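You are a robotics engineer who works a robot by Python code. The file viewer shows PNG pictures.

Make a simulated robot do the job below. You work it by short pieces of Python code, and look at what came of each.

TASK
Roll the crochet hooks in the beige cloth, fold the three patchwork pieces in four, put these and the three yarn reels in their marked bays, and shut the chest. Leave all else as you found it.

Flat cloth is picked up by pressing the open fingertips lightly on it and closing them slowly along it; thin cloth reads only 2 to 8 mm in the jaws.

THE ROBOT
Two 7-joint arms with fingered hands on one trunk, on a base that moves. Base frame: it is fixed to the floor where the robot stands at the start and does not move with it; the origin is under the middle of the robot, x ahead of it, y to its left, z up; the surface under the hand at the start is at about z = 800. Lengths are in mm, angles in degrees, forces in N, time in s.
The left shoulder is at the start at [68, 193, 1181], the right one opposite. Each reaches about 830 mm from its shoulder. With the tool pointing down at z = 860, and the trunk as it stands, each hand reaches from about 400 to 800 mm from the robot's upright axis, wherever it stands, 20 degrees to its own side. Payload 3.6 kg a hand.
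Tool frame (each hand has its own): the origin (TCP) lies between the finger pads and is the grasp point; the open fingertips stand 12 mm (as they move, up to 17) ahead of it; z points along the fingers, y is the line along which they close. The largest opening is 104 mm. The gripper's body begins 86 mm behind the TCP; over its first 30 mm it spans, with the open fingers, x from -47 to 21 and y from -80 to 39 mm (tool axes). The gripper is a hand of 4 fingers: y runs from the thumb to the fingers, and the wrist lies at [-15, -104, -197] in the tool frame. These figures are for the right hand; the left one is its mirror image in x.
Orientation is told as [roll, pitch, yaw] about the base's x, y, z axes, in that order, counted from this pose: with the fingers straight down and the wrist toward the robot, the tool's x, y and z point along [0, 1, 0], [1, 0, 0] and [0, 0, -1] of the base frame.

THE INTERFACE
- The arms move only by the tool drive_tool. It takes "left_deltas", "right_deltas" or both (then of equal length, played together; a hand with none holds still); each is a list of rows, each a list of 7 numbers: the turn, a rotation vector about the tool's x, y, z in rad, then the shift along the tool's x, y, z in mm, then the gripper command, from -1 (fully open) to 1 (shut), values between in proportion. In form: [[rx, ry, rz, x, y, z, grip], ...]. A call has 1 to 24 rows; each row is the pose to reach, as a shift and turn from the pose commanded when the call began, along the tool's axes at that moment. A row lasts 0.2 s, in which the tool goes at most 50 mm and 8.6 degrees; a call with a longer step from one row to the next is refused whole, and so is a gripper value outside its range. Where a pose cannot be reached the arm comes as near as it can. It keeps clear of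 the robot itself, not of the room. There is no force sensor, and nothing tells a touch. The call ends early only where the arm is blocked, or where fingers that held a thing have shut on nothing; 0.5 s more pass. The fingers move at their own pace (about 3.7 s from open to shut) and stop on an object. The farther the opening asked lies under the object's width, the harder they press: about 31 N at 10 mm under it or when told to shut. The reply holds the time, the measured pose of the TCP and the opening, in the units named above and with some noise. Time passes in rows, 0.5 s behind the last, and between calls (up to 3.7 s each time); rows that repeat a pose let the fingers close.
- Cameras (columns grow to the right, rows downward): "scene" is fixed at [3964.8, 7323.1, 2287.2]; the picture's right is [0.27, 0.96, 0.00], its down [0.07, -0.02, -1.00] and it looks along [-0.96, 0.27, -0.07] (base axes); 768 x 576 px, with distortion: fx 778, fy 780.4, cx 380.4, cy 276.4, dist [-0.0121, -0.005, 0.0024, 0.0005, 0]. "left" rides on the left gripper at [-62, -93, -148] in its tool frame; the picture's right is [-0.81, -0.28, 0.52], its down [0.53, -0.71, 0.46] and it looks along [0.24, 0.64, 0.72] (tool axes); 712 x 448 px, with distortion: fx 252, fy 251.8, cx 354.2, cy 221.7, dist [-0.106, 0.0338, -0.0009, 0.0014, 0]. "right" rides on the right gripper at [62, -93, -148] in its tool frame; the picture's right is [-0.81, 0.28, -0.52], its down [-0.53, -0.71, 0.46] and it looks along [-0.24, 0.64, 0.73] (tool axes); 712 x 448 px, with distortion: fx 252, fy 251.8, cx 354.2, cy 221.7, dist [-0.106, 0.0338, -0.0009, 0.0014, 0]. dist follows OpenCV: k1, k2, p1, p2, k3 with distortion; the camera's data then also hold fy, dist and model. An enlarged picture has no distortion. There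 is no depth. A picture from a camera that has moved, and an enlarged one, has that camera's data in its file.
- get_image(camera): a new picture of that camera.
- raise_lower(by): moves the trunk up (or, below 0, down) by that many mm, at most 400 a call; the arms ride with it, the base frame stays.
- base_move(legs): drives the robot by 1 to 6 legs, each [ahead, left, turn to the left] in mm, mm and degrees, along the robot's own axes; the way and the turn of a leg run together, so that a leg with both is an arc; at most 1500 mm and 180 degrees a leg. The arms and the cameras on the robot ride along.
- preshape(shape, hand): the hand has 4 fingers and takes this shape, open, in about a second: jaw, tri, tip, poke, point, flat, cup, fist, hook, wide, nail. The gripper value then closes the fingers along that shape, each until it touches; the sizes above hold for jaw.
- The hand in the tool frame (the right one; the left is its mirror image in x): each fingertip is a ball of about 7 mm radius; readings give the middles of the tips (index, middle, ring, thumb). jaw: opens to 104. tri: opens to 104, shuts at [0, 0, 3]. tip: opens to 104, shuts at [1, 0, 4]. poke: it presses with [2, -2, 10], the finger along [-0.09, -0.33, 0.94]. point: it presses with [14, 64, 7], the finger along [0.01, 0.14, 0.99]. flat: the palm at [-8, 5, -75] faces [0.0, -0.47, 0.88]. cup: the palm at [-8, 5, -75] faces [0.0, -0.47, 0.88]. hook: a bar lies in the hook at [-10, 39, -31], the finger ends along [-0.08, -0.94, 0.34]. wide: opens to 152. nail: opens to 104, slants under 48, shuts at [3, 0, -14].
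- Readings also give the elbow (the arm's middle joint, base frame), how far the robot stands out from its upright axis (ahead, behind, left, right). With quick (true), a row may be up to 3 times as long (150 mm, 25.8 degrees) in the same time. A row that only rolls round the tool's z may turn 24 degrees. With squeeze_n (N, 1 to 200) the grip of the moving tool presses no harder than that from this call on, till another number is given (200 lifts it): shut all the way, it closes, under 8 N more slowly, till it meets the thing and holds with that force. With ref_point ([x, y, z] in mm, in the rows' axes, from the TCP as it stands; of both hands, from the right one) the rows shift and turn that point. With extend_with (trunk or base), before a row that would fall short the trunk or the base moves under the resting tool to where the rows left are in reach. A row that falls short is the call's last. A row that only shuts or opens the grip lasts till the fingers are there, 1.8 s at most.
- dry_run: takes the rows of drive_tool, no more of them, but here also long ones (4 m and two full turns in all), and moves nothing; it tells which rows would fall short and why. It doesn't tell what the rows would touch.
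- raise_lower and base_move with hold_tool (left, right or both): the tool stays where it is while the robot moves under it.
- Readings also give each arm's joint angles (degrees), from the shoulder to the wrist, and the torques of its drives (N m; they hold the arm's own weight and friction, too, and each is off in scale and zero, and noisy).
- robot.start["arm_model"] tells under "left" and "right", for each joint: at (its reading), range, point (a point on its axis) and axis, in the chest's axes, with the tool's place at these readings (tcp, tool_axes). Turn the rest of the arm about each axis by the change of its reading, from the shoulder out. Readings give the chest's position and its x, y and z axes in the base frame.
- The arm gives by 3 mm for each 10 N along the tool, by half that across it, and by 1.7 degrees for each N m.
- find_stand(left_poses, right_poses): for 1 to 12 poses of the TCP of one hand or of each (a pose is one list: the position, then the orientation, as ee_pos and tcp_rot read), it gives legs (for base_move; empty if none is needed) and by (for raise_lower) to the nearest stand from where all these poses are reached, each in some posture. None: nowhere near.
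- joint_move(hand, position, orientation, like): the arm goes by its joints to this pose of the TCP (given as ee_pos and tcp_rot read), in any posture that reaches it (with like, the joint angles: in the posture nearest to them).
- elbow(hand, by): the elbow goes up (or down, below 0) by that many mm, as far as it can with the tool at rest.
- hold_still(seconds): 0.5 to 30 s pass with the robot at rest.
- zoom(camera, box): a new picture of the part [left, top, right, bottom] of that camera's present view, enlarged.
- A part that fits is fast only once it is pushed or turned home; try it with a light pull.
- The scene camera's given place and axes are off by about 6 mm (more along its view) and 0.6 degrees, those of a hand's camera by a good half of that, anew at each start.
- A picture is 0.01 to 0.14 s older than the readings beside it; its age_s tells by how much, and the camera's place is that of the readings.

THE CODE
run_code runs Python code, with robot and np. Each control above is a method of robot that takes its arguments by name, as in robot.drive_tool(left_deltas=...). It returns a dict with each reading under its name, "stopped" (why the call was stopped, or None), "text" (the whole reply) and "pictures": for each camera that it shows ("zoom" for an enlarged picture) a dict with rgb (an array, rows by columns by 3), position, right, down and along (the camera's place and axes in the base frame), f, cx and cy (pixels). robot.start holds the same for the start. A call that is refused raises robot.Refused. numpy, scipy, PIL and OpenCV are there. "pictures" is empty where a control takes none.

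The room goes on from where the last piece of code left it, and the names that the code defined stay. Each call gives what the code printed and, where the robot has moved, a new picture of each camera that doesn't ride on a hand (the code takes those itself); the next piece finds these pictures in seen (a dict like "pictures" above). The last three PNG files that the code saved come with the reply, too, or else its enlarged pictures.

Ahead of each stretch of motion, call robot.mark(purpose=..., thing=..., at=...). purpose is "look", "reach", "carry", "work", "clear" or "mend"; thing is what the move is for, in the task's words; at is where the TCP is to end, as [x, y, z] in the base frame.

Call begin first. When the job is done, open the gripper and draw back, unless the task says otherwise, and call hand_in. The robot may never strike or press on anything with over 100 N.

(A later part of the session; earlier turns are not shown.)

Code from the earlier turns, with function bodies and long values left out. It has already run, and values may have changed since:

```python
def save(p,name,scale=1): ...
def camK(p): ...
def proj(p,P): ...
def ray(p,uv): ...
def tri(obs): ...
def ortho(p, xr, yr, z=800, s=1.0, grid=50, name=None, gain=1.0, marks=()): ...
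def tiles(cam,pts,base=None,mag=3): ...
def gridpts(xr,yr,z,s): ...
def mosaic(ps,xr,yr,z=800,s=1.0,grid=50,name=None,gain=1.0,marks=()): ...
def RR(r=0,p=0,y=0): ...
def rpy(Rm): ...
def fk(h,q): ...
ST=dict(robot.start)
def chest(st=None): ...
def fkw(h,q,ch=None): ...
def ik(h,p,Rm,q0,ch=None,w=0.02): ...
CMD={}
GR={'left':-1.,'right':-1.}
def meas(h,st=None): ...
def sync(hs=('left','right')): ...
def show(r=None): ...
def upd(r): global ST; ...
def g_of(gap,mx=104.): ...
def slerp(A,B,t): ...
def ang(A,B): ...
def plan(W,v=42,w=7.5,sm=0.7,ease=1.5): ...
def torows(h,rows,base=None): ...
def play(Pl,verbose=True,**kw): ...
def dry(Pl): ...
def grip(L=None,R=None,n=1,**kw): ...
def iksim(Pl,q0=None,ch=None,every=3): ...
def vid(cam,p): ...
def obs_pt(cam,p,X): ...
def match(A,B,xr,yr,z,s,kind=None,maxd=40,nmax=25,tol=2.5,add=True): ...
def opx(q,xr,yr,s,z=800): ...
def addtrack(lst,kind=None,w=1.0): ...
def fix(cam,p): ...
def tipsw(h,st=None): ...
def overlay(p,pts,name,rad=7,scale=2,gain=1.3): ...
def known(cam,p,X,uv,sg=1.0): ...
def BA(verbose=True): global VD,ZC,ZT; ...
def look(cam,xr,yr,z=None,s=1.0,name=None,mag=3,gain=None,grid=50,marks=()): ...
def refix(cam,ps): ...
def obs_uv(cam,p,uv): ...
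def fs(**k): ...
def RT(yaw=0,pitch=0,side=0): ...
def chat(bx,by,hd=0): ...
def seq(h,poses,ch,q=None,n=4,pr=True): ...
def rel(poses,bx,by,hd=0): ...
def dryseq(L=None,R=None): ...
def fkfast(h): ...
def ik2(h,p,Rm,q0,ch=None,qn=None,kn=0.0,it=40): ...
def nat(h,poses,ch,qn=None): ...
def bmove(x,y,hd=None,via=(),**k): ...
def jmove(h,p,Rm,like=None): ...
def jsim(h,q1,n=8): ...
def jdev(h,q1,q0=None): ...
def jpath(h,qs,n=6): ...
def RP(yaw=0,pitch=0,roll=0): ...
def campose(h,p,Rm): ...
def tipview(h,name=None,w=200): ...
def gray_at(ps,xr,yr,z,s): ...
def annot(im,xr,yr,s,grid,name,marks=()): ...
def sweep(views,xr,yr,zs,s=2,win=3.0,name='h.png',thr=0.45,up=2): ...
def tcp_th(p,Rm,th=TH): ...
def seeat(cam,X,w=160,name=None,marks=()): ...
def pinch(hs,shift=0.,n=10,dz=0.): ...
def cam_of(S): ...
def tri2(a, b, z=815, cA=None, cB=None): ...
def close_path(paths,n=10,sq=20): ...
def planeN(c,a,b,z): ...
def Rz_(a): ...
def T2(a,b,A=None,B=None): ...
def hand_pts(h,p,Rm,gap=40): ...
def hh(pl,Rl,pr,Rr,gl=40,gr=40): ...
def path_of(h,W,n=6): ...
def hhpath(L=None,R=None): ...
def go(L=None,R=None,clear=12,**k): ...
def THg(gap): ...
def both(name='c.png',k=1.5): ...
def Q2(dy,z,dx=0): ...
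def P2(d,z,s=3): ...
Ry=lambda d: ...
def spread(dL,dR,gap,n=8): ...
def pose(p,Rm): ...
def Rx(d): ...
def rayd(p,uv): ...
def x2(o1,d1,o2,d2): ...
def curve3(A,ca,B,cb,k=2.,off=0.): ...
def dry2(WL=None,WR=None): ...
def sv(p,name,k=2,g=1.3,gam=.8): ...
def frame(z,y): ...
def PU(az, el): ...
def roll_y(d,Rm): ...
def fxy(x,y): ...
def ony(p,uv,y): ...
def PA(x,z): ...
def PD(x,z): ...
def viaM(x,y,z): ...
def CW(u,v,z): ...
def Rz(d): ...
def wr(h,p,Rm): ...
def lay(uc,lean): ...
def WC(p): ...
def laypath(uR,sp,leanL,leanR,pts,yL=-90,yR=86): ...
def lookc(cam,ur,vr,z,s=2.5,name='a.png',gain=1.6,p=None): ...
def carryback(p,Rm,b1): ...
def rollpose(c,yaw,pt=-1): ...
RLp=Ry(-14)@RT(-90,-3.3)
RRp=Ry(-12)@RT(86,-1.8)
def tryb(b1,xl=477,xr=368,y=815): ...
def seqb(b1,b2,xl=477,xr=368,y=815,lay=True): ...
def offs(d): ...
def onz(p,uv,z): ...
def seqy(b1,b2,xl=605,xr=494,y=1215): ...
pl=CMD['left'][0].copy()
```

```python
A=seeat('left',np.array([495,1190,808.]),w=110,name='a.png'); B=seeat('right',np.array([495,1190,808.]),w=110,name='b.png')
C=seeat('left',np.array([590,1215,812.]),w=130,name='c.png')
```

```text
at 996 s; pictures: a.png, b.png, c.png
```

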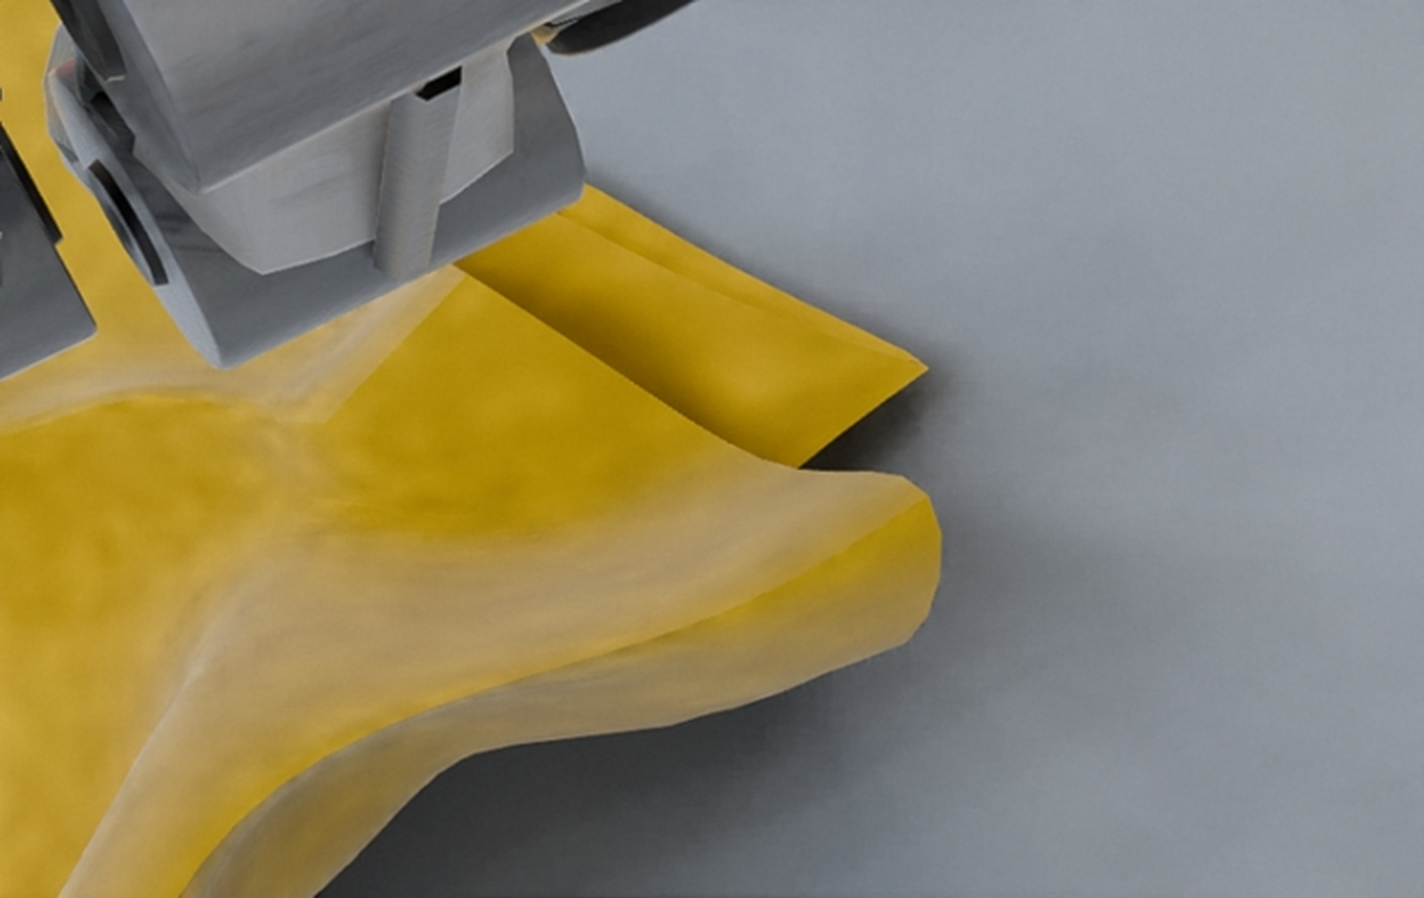

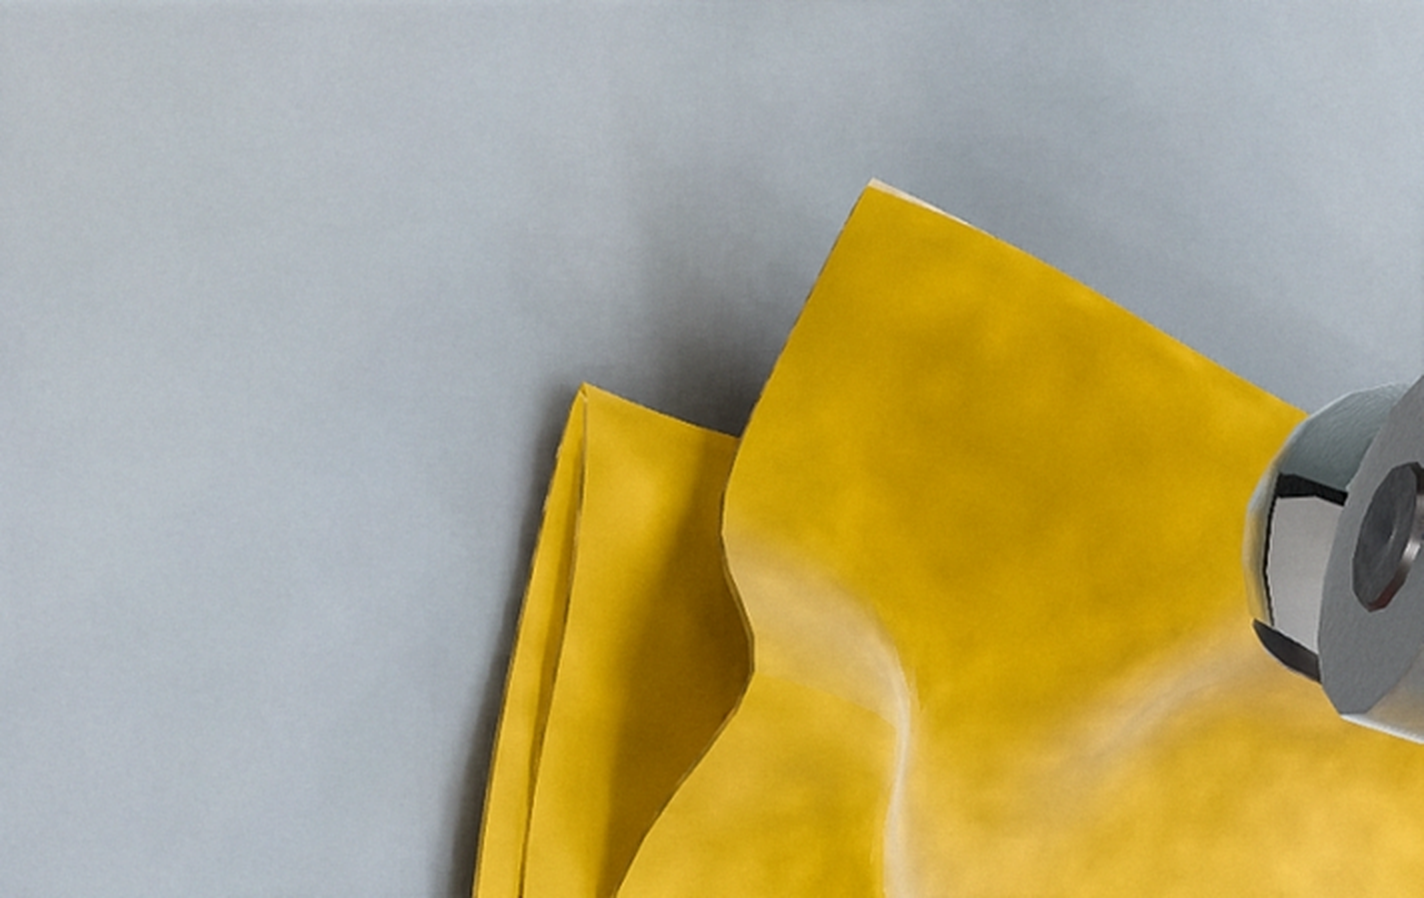

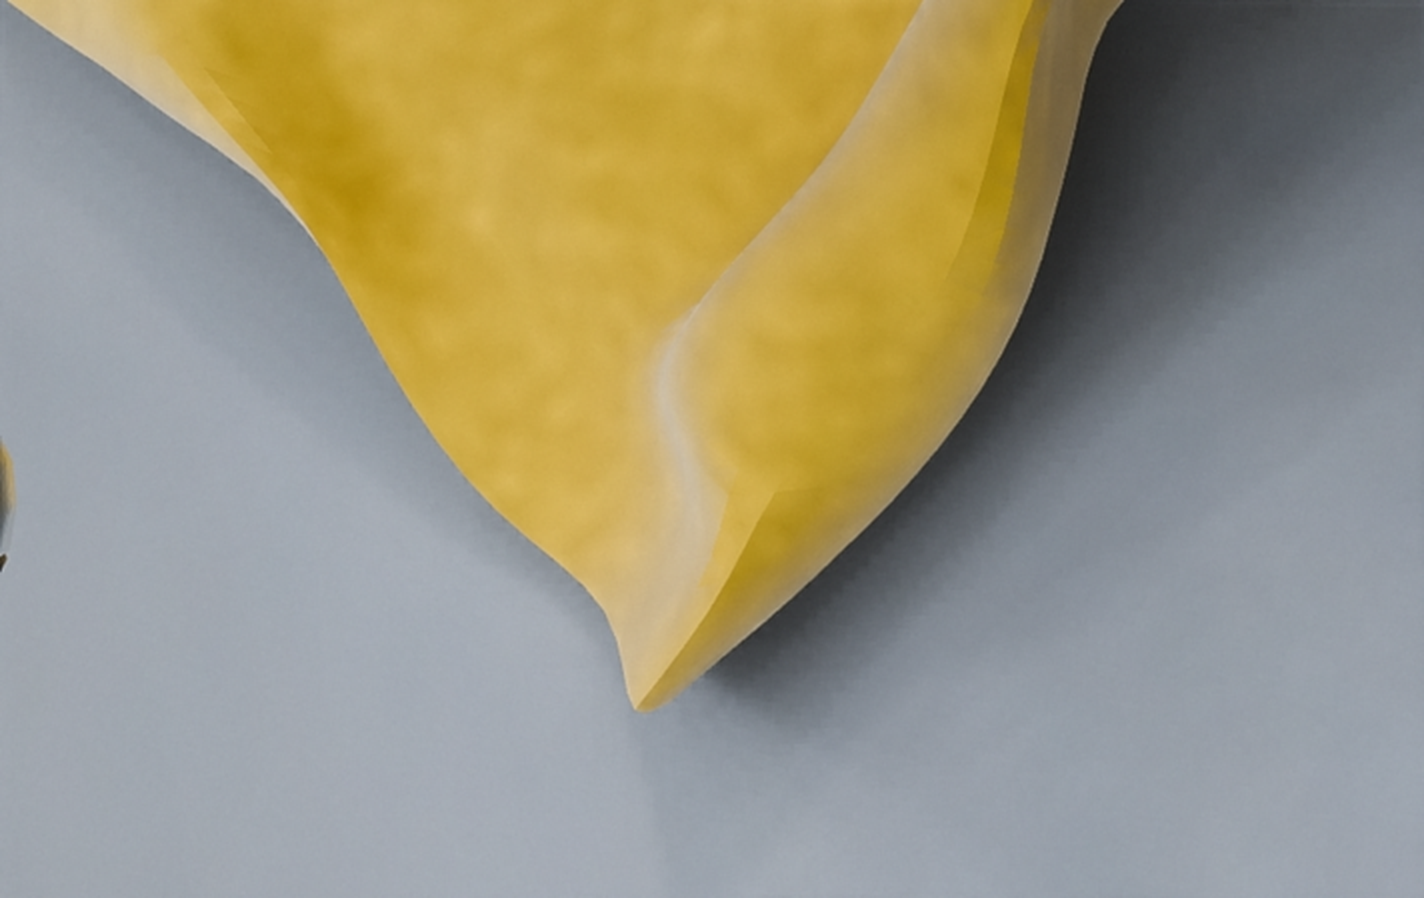

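```python
print(tri([(A,(928/2,368/2)),(B,(585/2,385/2))]))
print(tri([(A,(925/2,495/2)),(B,(872/2,182/2))]))
curve3(A,[(460,265),(600,355),(720,435),(790,468),(890,474)],B,[(872,182),(770,380),(735,450),(722,530),(750,630),(750,680),(650,840),(618,895)])
for uv in [(585,385),(660,412),(735,437),(555,460),(510,650),(475,890),(575,560),(525,870)]: print(uv,onz(B,np.array(uv)/2,804))
for uv in [(640,712),(800,590),(950,430),(1040,270),(1095,50)]: print('apex',onz(C,np.array(uv)/2,812),onz(C,np.array(uv)/2,822))
for uv in [(600,605),(480,490),(380,350),(290,210)]: print('far',onz(C,np.array(uv)/2,808),onz(C,np.array(uv)/2,818))
```

```text
(array([ 482. , 1190.5,  802.4]), [1.3, 1.3])
(array([ 489.6, 1207.5,  823. ]), [1.1, 1.1])
(460, 265) [750. 641.] [ 497.3 1172.   817.5] 0.0
(600, 355) [723. 534.] [ 494.9 1181.   811.4] 0.0
(720, 435) [759. 402.] [ 493.4 1191.5  812. ] 0.0
(790, 468) [809. 304.] [ 492.2 1198.6  816.6] 0.0
(890, 474) [872. 182.] [ 489.5 1206.3  824.6] -0.6
(585, 385) [ 482.5 1189.3  804. ]
(660, 412) [ 489.3 1190.4  804. ]
(735, 437) [ 496.2 1191.7  804. ]
(555, 460) [ 482.7 1182.8  804. ]
(510, 650) [ 485.4 1168.3  804. ]
(475, 890) [ 490.2 1152.   804. ]
(575, 560) [ 487.5 1176.6  804. ]
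(525, 870) [ 493.2 1154.8  804. ]
apex [ 605.9 1232.1  812. ] [ 601.3 1235.3  822. ]
apex [ 588.1 1230.2  812. ] [ 584.3 1233.6  822. ]
apex [ 570.3 1225.6  812. ] [ 567.4 1229.1  822. ]
apex [ 557.2 1218.6  812. ] [ 554.8 1222.5  822. ]
apex [ 543.5 1206.1  812. ] [ 541.8 1210.5  822. ]
far [ 606.8 1221.5  808. ] [ 602.2 1225.2  818. ]
far [ 612.8 1207.   808. ] [ 607.9 1211.4  818. ]
far [ 616.3 1190.   808. ] [ 611.3 1195.1  818. ]
far [ 619.2 1171.7  808. ] [ 614.  1177.6  818. ]
at 996 s; pictures: none, as the robot has not moved
```

```python
print('clear open',hh(*CMD['left'],*CMD['right'],34,104))
th=12
RL2=Rz(th)@Ry(-14)@RT(-90,-3.3); RR2=Rz(th)@Ry(-16)@RT(90,0)
print(hh(np.array([585.5,1229.5,810]),RL2,np.array([489,1191,810.]),RR2,36,34), hh(np.array([588.7,1214.8,810]),RL2,np.array([491,1176,810.]),RR2,5,5))
r=dryseq(L=[((585.5,1229.5,840),RL2),((585.5,1229.5,810),RL2),((588.7,1214.8,810),RL2),((590,1190,1010),RLp)],R=[((489,1191,840),RR2),((489,1191,810),RR2),((491,1176,810),RR2),((486,1190,1010),Ry(-16)@RT(90,0))])
```

```text
clear open 38.32132338041643
31.0527754942203 32.271745329587404
every row is in reach
at 996 s; pictures: scene
```

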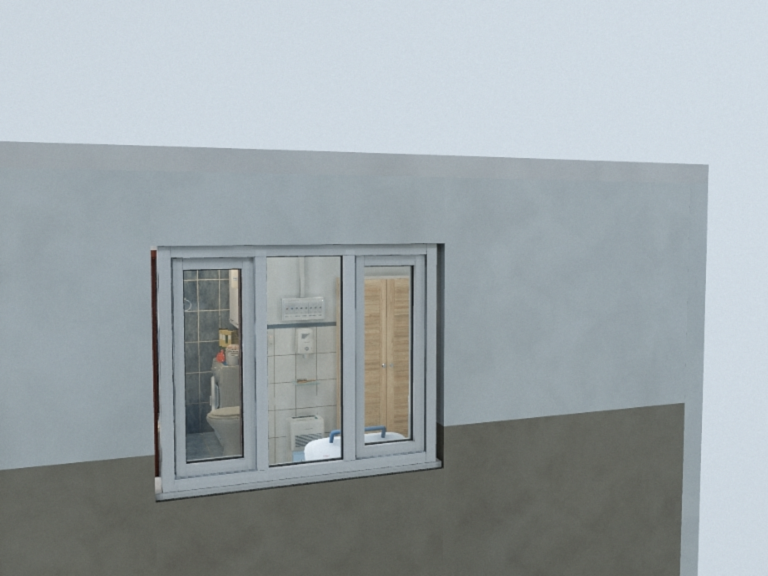

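```python
robot.mark(purpose='mend',thing='the folded yellow patchwork piece',at=[489,1185,810])
r=upd(robot.preshape(shape='tip',hand='right')); GR['right']=-1.
print(r['stopped'],ST['right_fingertips'],ST['right_finger_gap'])
go(L=[((585.5,1229.5,852),RL2,g_of(36))],R=[((488,1187,852),RR2,g_of(26))],v=7)
print(ST['right_fingertips'],ST['right_finger_gap']); print(tipsw('right').round(1)); print(tipsw('left').round(1))
A=seeat('left',np.array([540,1200,815.]),w=330,name='a.png'); B=seeat('right',np.array([495,1190,815.]),w=220,name='b.png')
```

```text
None [[-0.2, 57.9, 2.4], [-9.1, -3.6, -42.8], [-24.6, -8.2, -50.5], [0.0, -59.1, 1.7]] 92.6
NOTE ["left joints allow a turn about the tool's z of: [150.0, -90.0]", "right joints allow a turn about the tool's z of: [140.0, -100.0]"]
left rows 11 at [ 585.4 1229.8  852. ] [14.1, -3.3, -78.7] err [-0.1  0.3  0. ] 0.2 gap 33.8 q [76, 59, -61, 95, 96, -50, -62]
right rows 11 at [ 488.3 1187.5  851.9] [-15.9, -0.2, 101.7] err [ 0.3  0.5 -0.1] 0.4 gap 28.1 q [102, 10, -98, 94, 71, -41, -20]
[[0.9, 15.9, 2.0], [-9.5, -4.0, -47.9], [-26.1, -6.8, -56.8], [-0.4, -15.0, 1.8]] 28.1
[[ 484.8 1203.   849.8]
 [ 485.2 1182.6  900.6]
 [ 499.1 1182.6  913.7]
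 [ 492.2 1173.   850.2]]
[[ 585.6 1205.1  847.9]
 [ 601.8 1207.9  851.6]
 [ 616.5 1210.7  859.9]
 [ 581.3 1255.8  847.6]]
at 1000 s; pictures: scene, a.png, b.png
```

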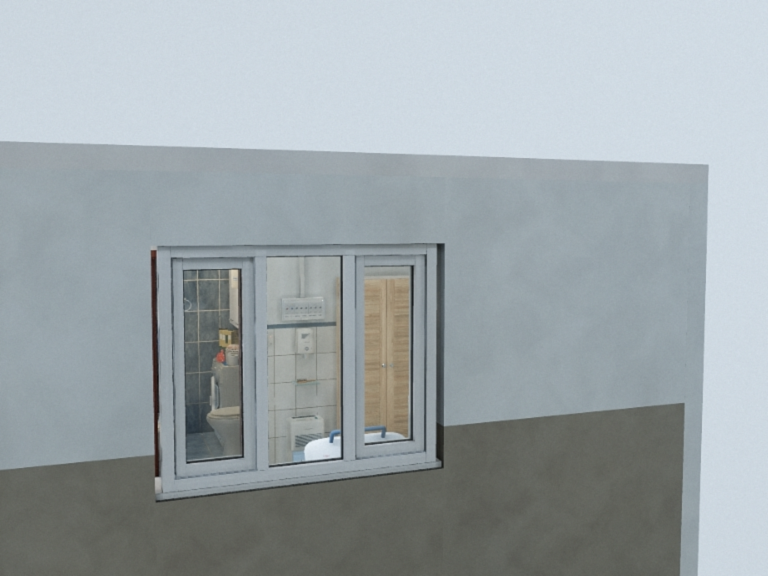

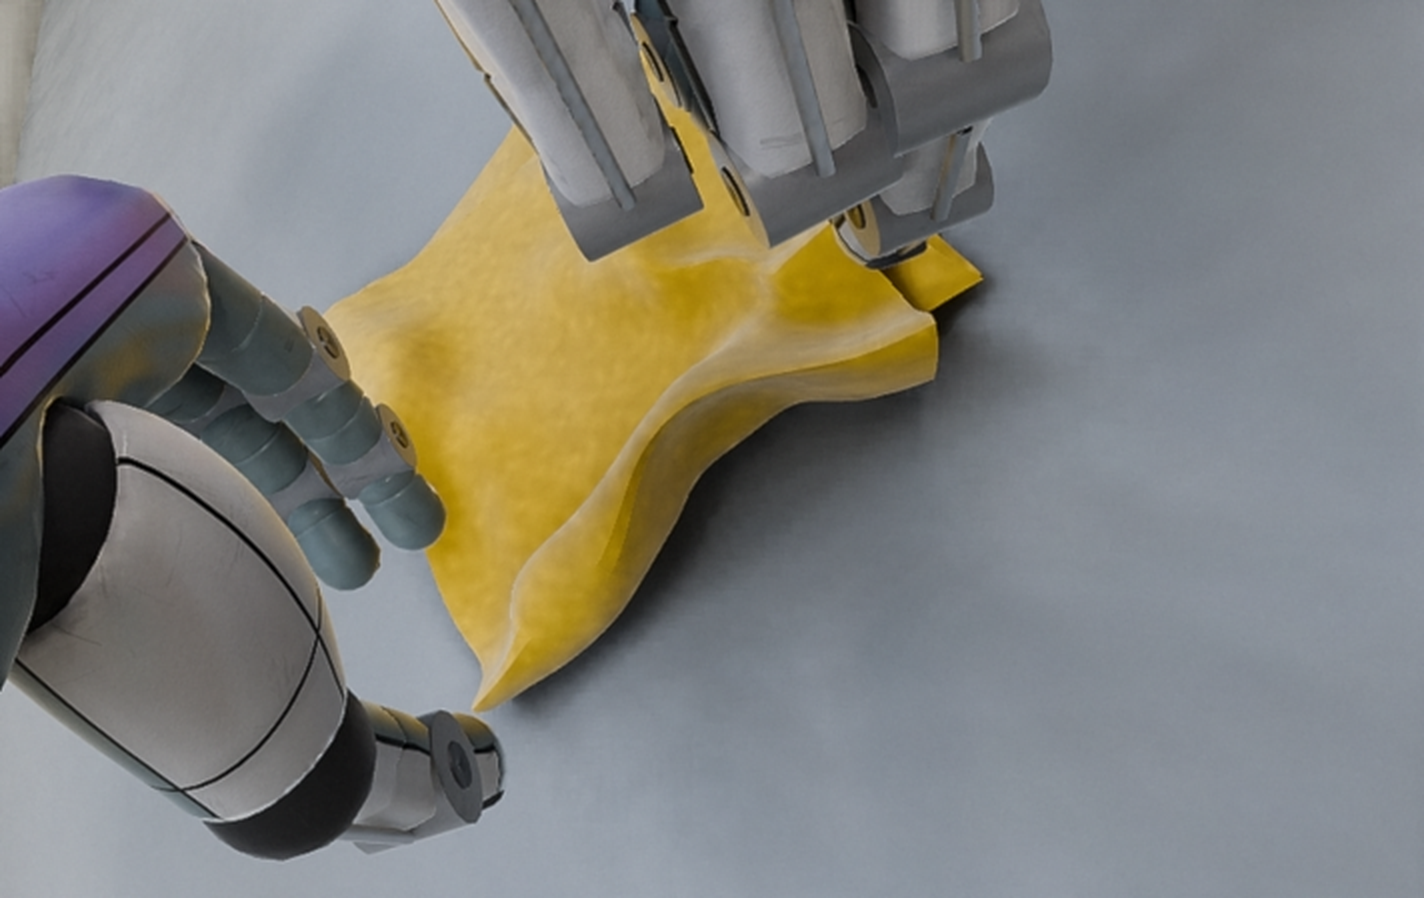

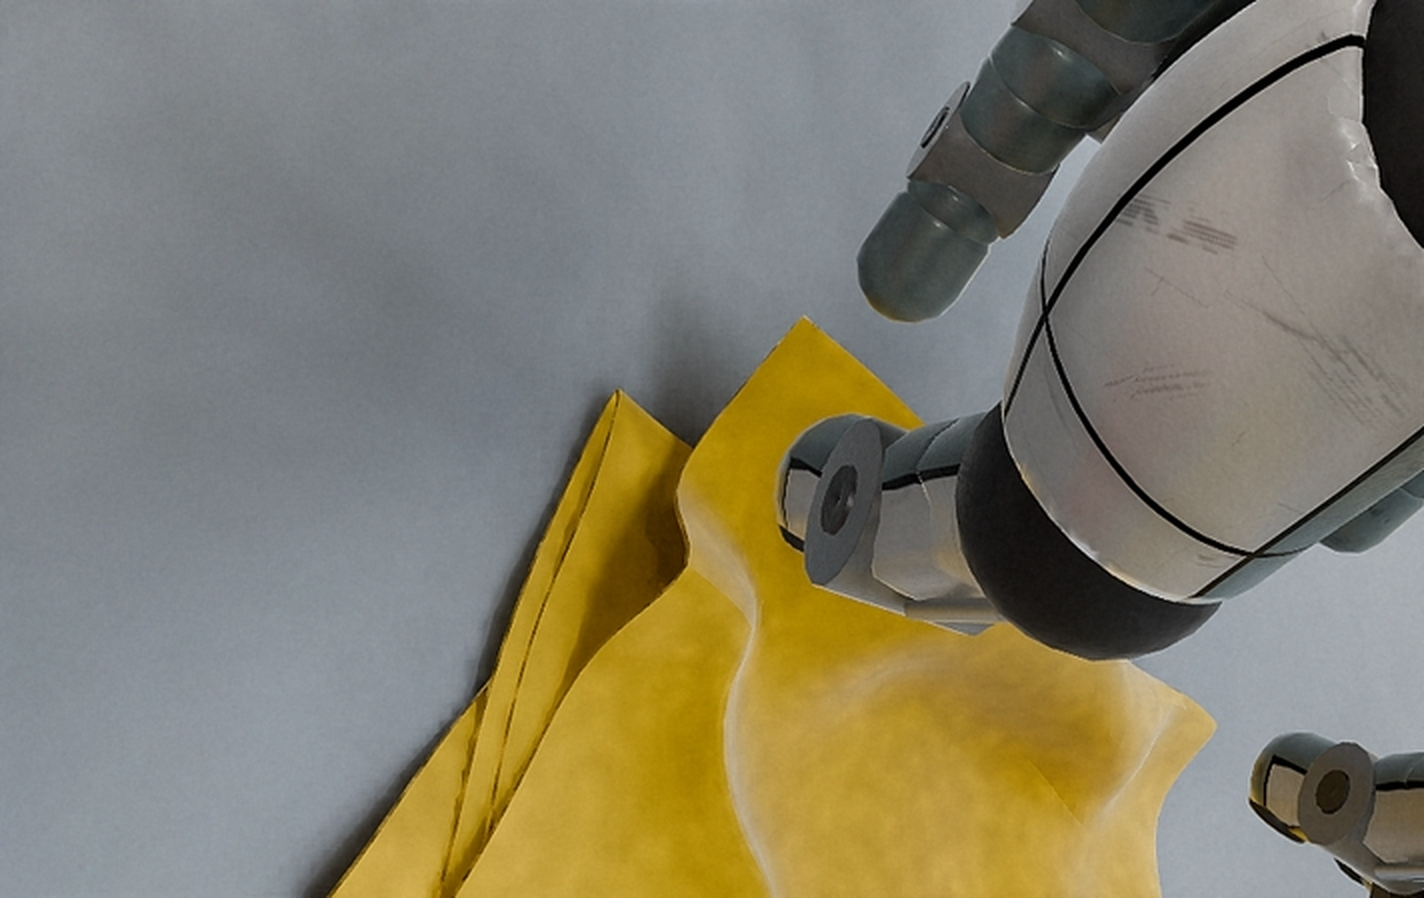

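```python
ex=np.array([np.cos(np.radians(th)),np.sin(np.radians(th)),0]); ey=np.array([-ex[1],ex[0],0]); c0=np.array([482,1190.5,0.])
PX=lambda a,b,z: c0+a*ex+b*ey+np.array([0,0,z])
L=[((585,1229,830),RL2,None),((585,1229,818),RL2,None),((585,1229,813),RL2,None),((585,1229,810.3),RL2,None)]
R=[(PX(-2,-5.5,830),RR2,0.46),(PX(-2,-5.5,817),RR2,None),(PX(6.8,-5.5,815),RR2,None),(PX(6.8,-5.5,808.4),RR2,None)]
go(L=L,R=R,v=8)
print(tipsw('right').round(1)); print(tipsw('left').round(1))
A=seeat('left',np.array([540,1200,808.]),w=330,name='a.png'); B=seeat('right',np.array([495,1190,808.]),w=200,name='b.png')
```

```text
NOTE ["left joints allow a turn about the tool's z of: [150.0, -90.0]", "right joints allow a turn about the tool's z of: [140.0, -90.0]"]
left rows 8 at [ 584.7 1229.2  813.8] [14.2, -3.1, -78.6] err [-0.3  0.2  3.5] 0.3 gap 34.6 q [72, 56, -61, 91, 95, -47, -66]
right rows 8 at [ 488.5 1187.3  812.9] [-16.0, -0.2, 101.7] err [-1.3  0.8  4.5] 0.4 gap 29.7 q [97, 9, -100, 89, 69, -38, -23]
[[ 485.  1208.6  809.4]
 [ 484.6 1182.3  860.6]
 [ 498.1 1181.9  872.9]
 [ 495.  1165.9  810.5]]
[[ 585.  1203.1  809.7]
 [ 601.1 1207.4  813.4]
 [ 615.8 1210.2  821.7]
 [ 581.2 1255.5  810.3]]
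at 1002 s; pictures: scene, a.png, b.png
```

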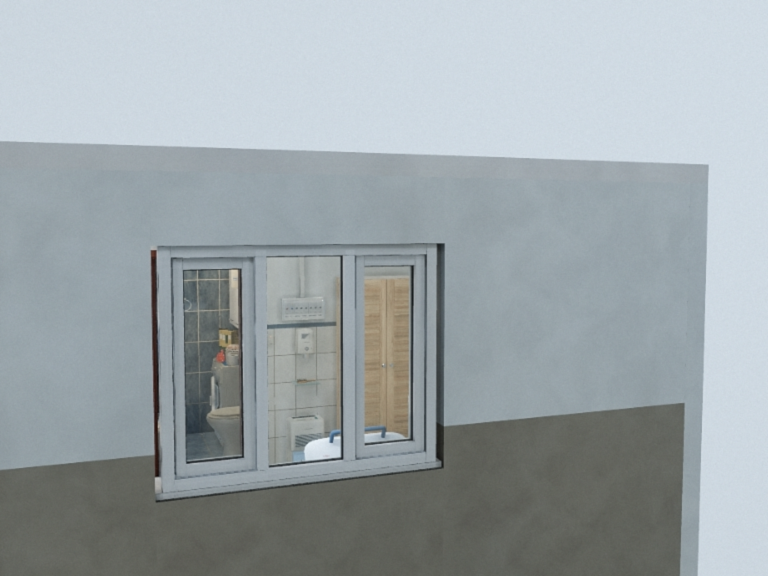

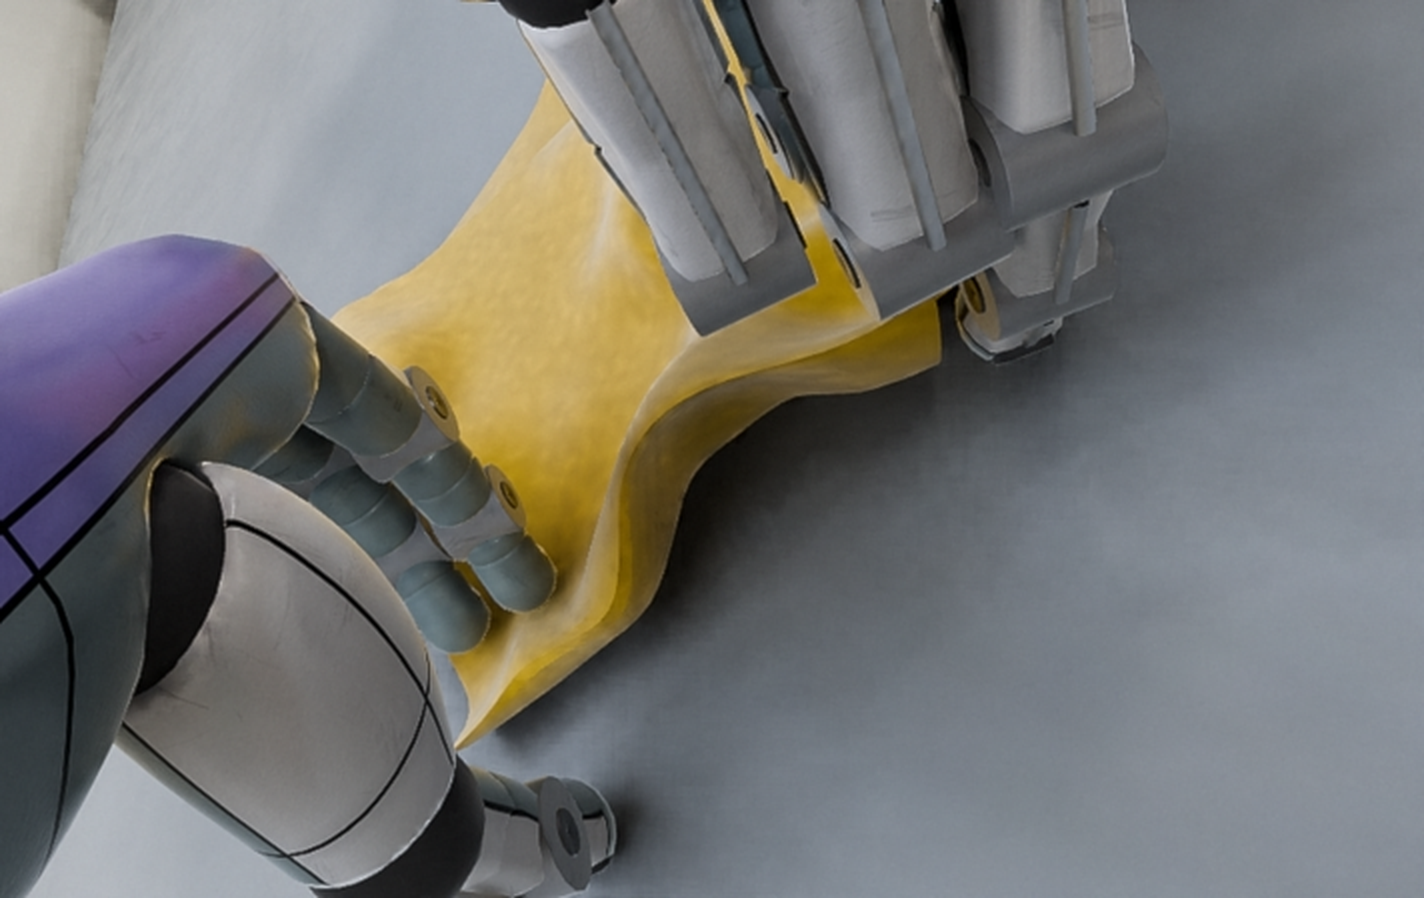

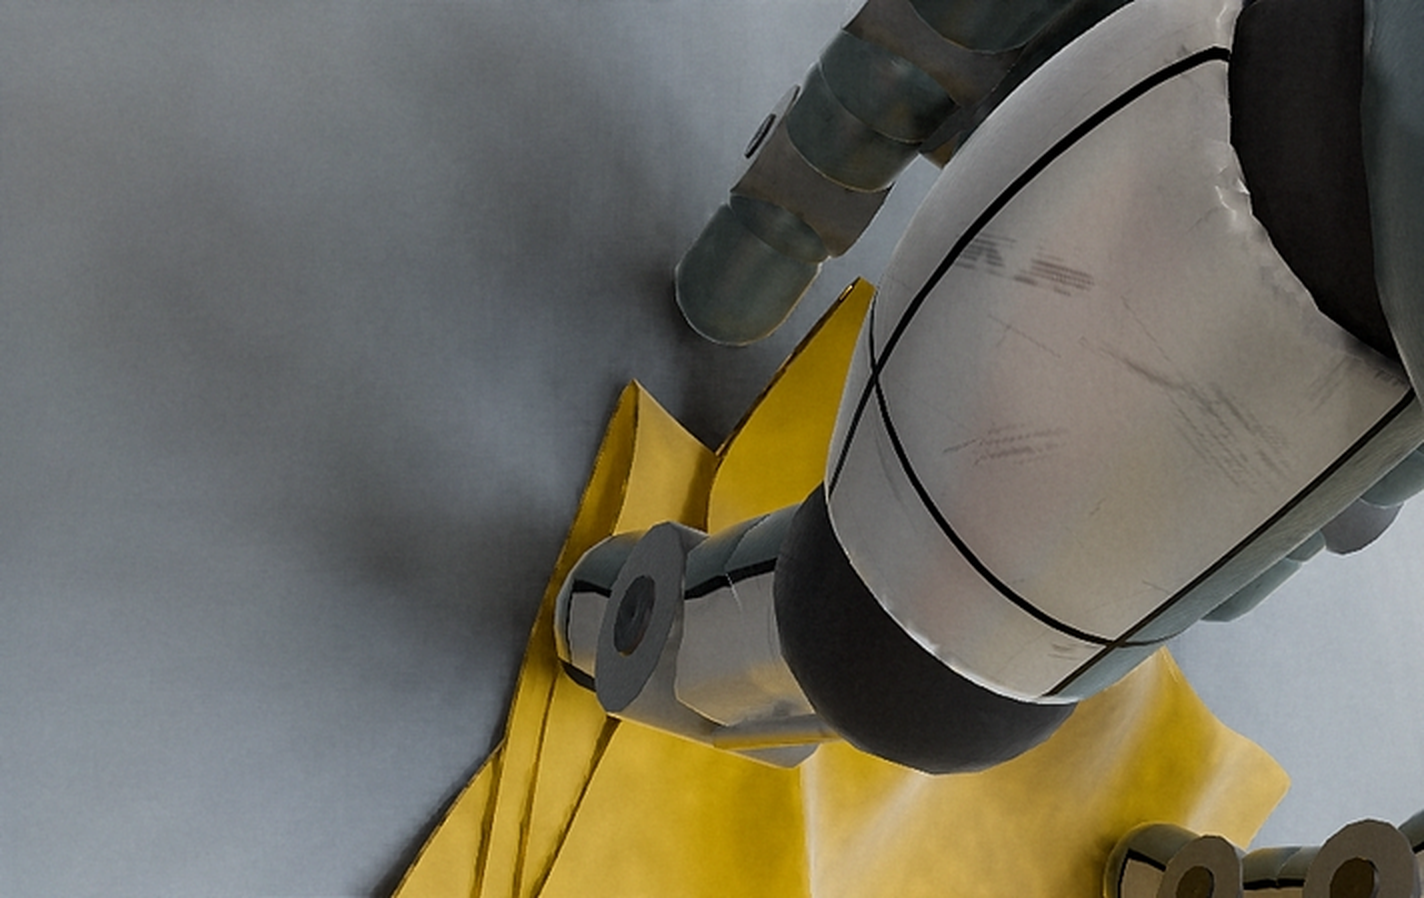

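```python
close_path({'left':((588.3,1214.0,810.6),None),'right':(PX(7.5,-17,809.3),None)},n=12,sq=17)
A=seeat('left',np.array([540,1195,808.]),w=330,name='a.png'); B=seeat('right',np.array([495,1180,808.]),w=200,name='b.png')
```

```text
left [588.0, 1214.9, 813.3] gap 9.2 [[-6.5, 9.6, 3.0], [10.5, 9.0, 2.5], [27.7, 6.7, -0.2], [-2.0, -3.9, -0.5]]
right [492.0, 1176.7, 811.2] gap 7.8 [[1.8, 3.4, 1.1], [-7.9, -1.8, -59.3], [-25.1, -3.4, -66.2], [-2.0, -3.8, -0.1]]
at 1005 s; pictures: scene, a.png, b.png
```

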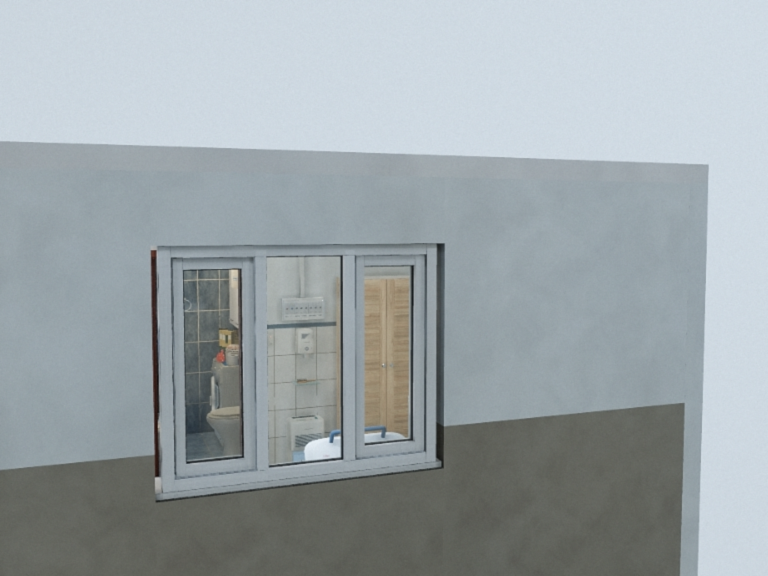

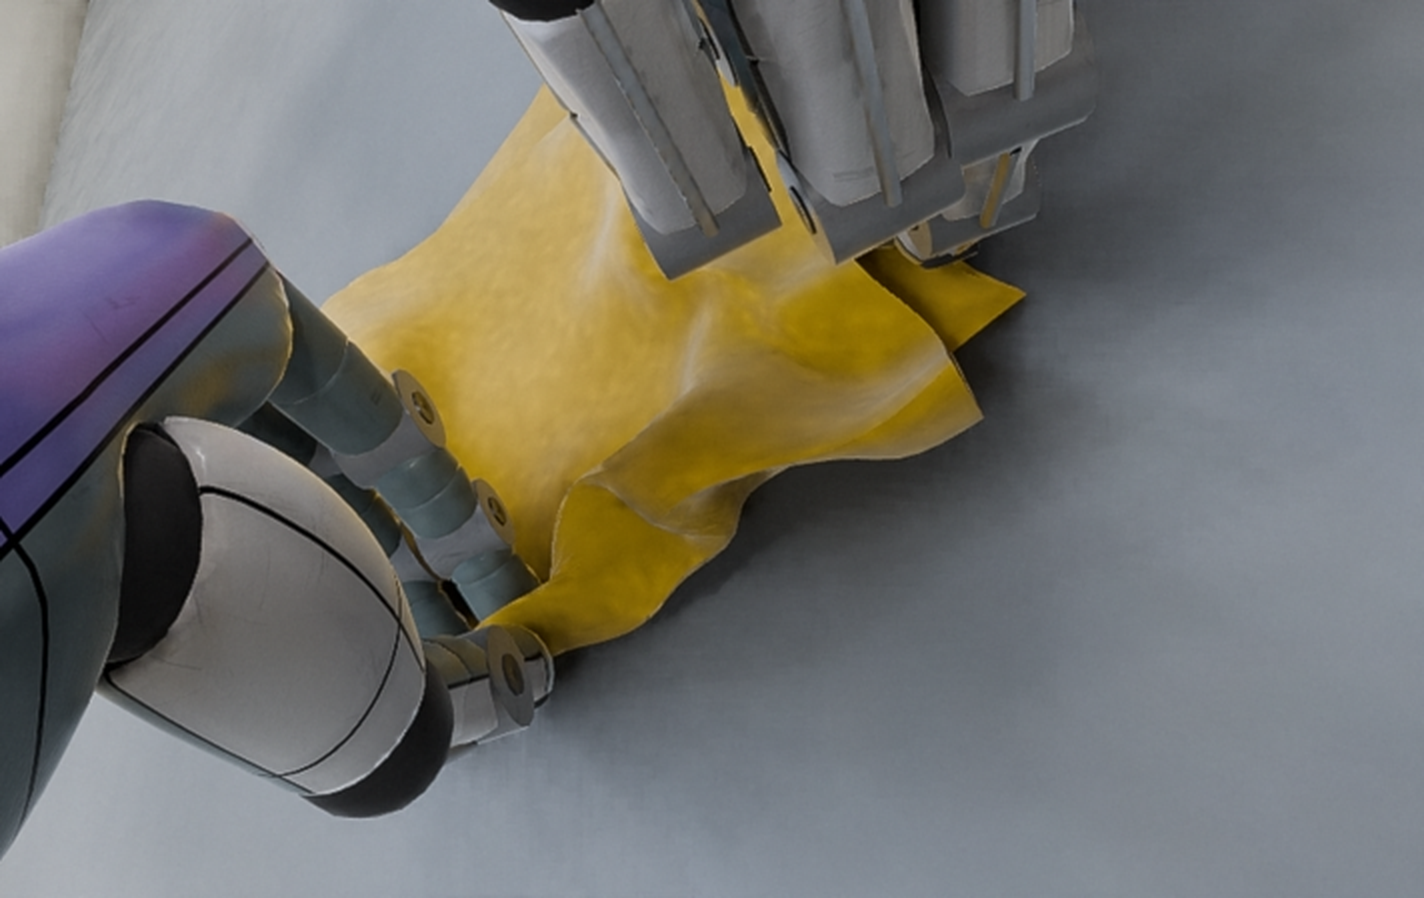

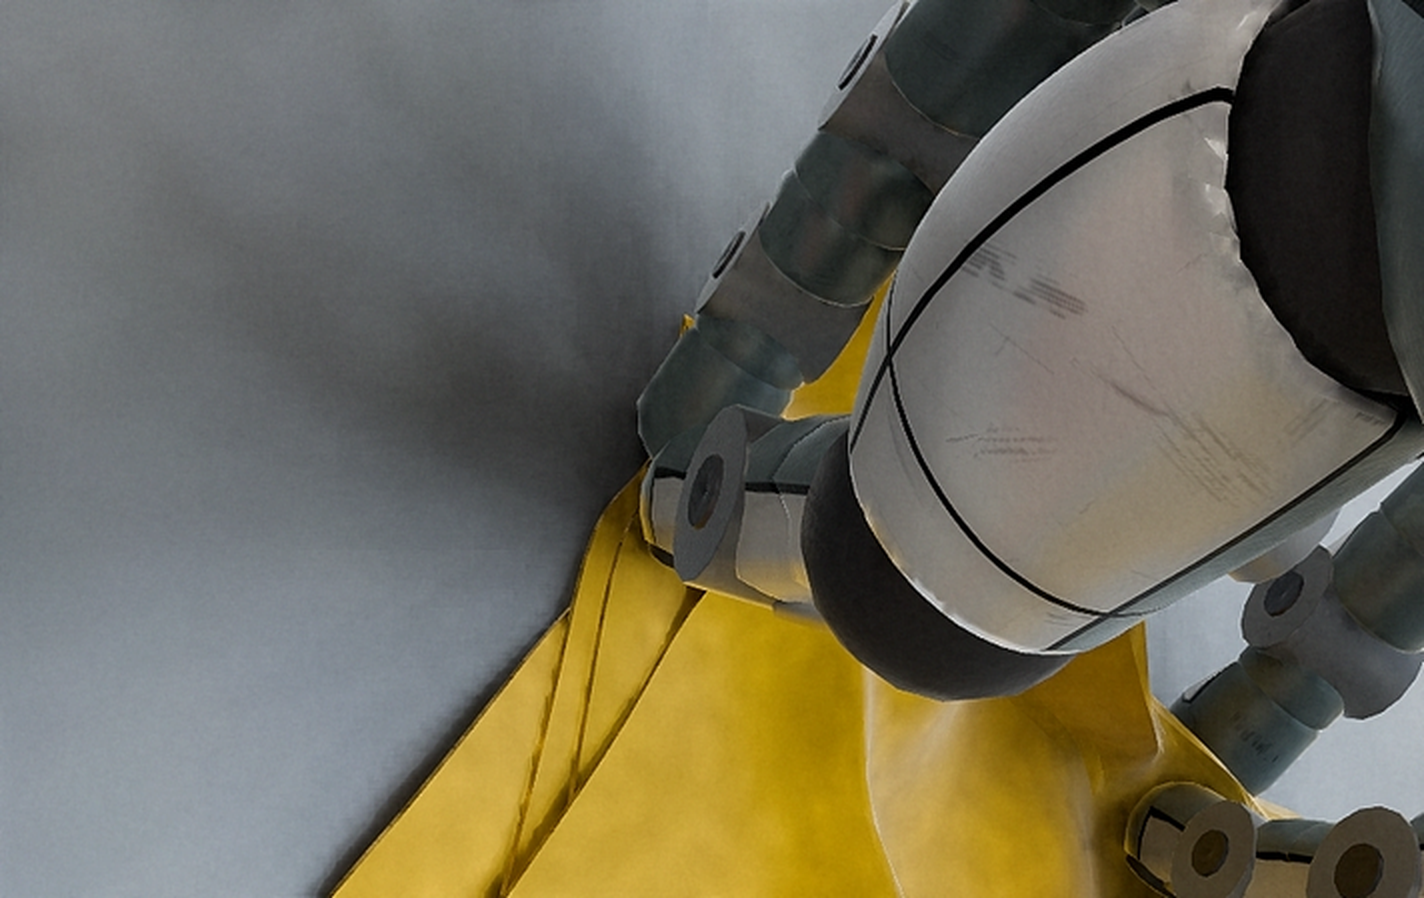

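```python
X,e=tri([(A,(1025/2,295/2)),(B,(688/2,316/2))]); print(X,e,((X-c0)@ex).round(1),((X-c0)@ey).round(1))
t=tipsw('right'); print(t.round(1),((t-c0)@ex).round(1),((t-c0)@ey).round(1))
A=seeat('left',np.array([495,1185,808.]),w=120,name='a.png'); B=seeat('right',np.array([492,1178,808.]),w=110,name='b.png')
SB=look('right',(440,670),(1030,1260),z=806,s=4,grid=20,name='c.png')
```

```text
[ 486.1 1196.   800.9] [1.0, 1.0] 5.2 4.5
[[ 489.9 1179.7  809.7]
 [ 483.8 1172.9  870.4]
 [ 498.4 1174.4  881.8]
 [ 494.7 1173.4  811.8]] [ 5.5 -1.9 12.7  8.8] [-12.2 -17.6 -19.2 -19.4]
at 1005 s; pictures: a.png, b.png, c.png
```

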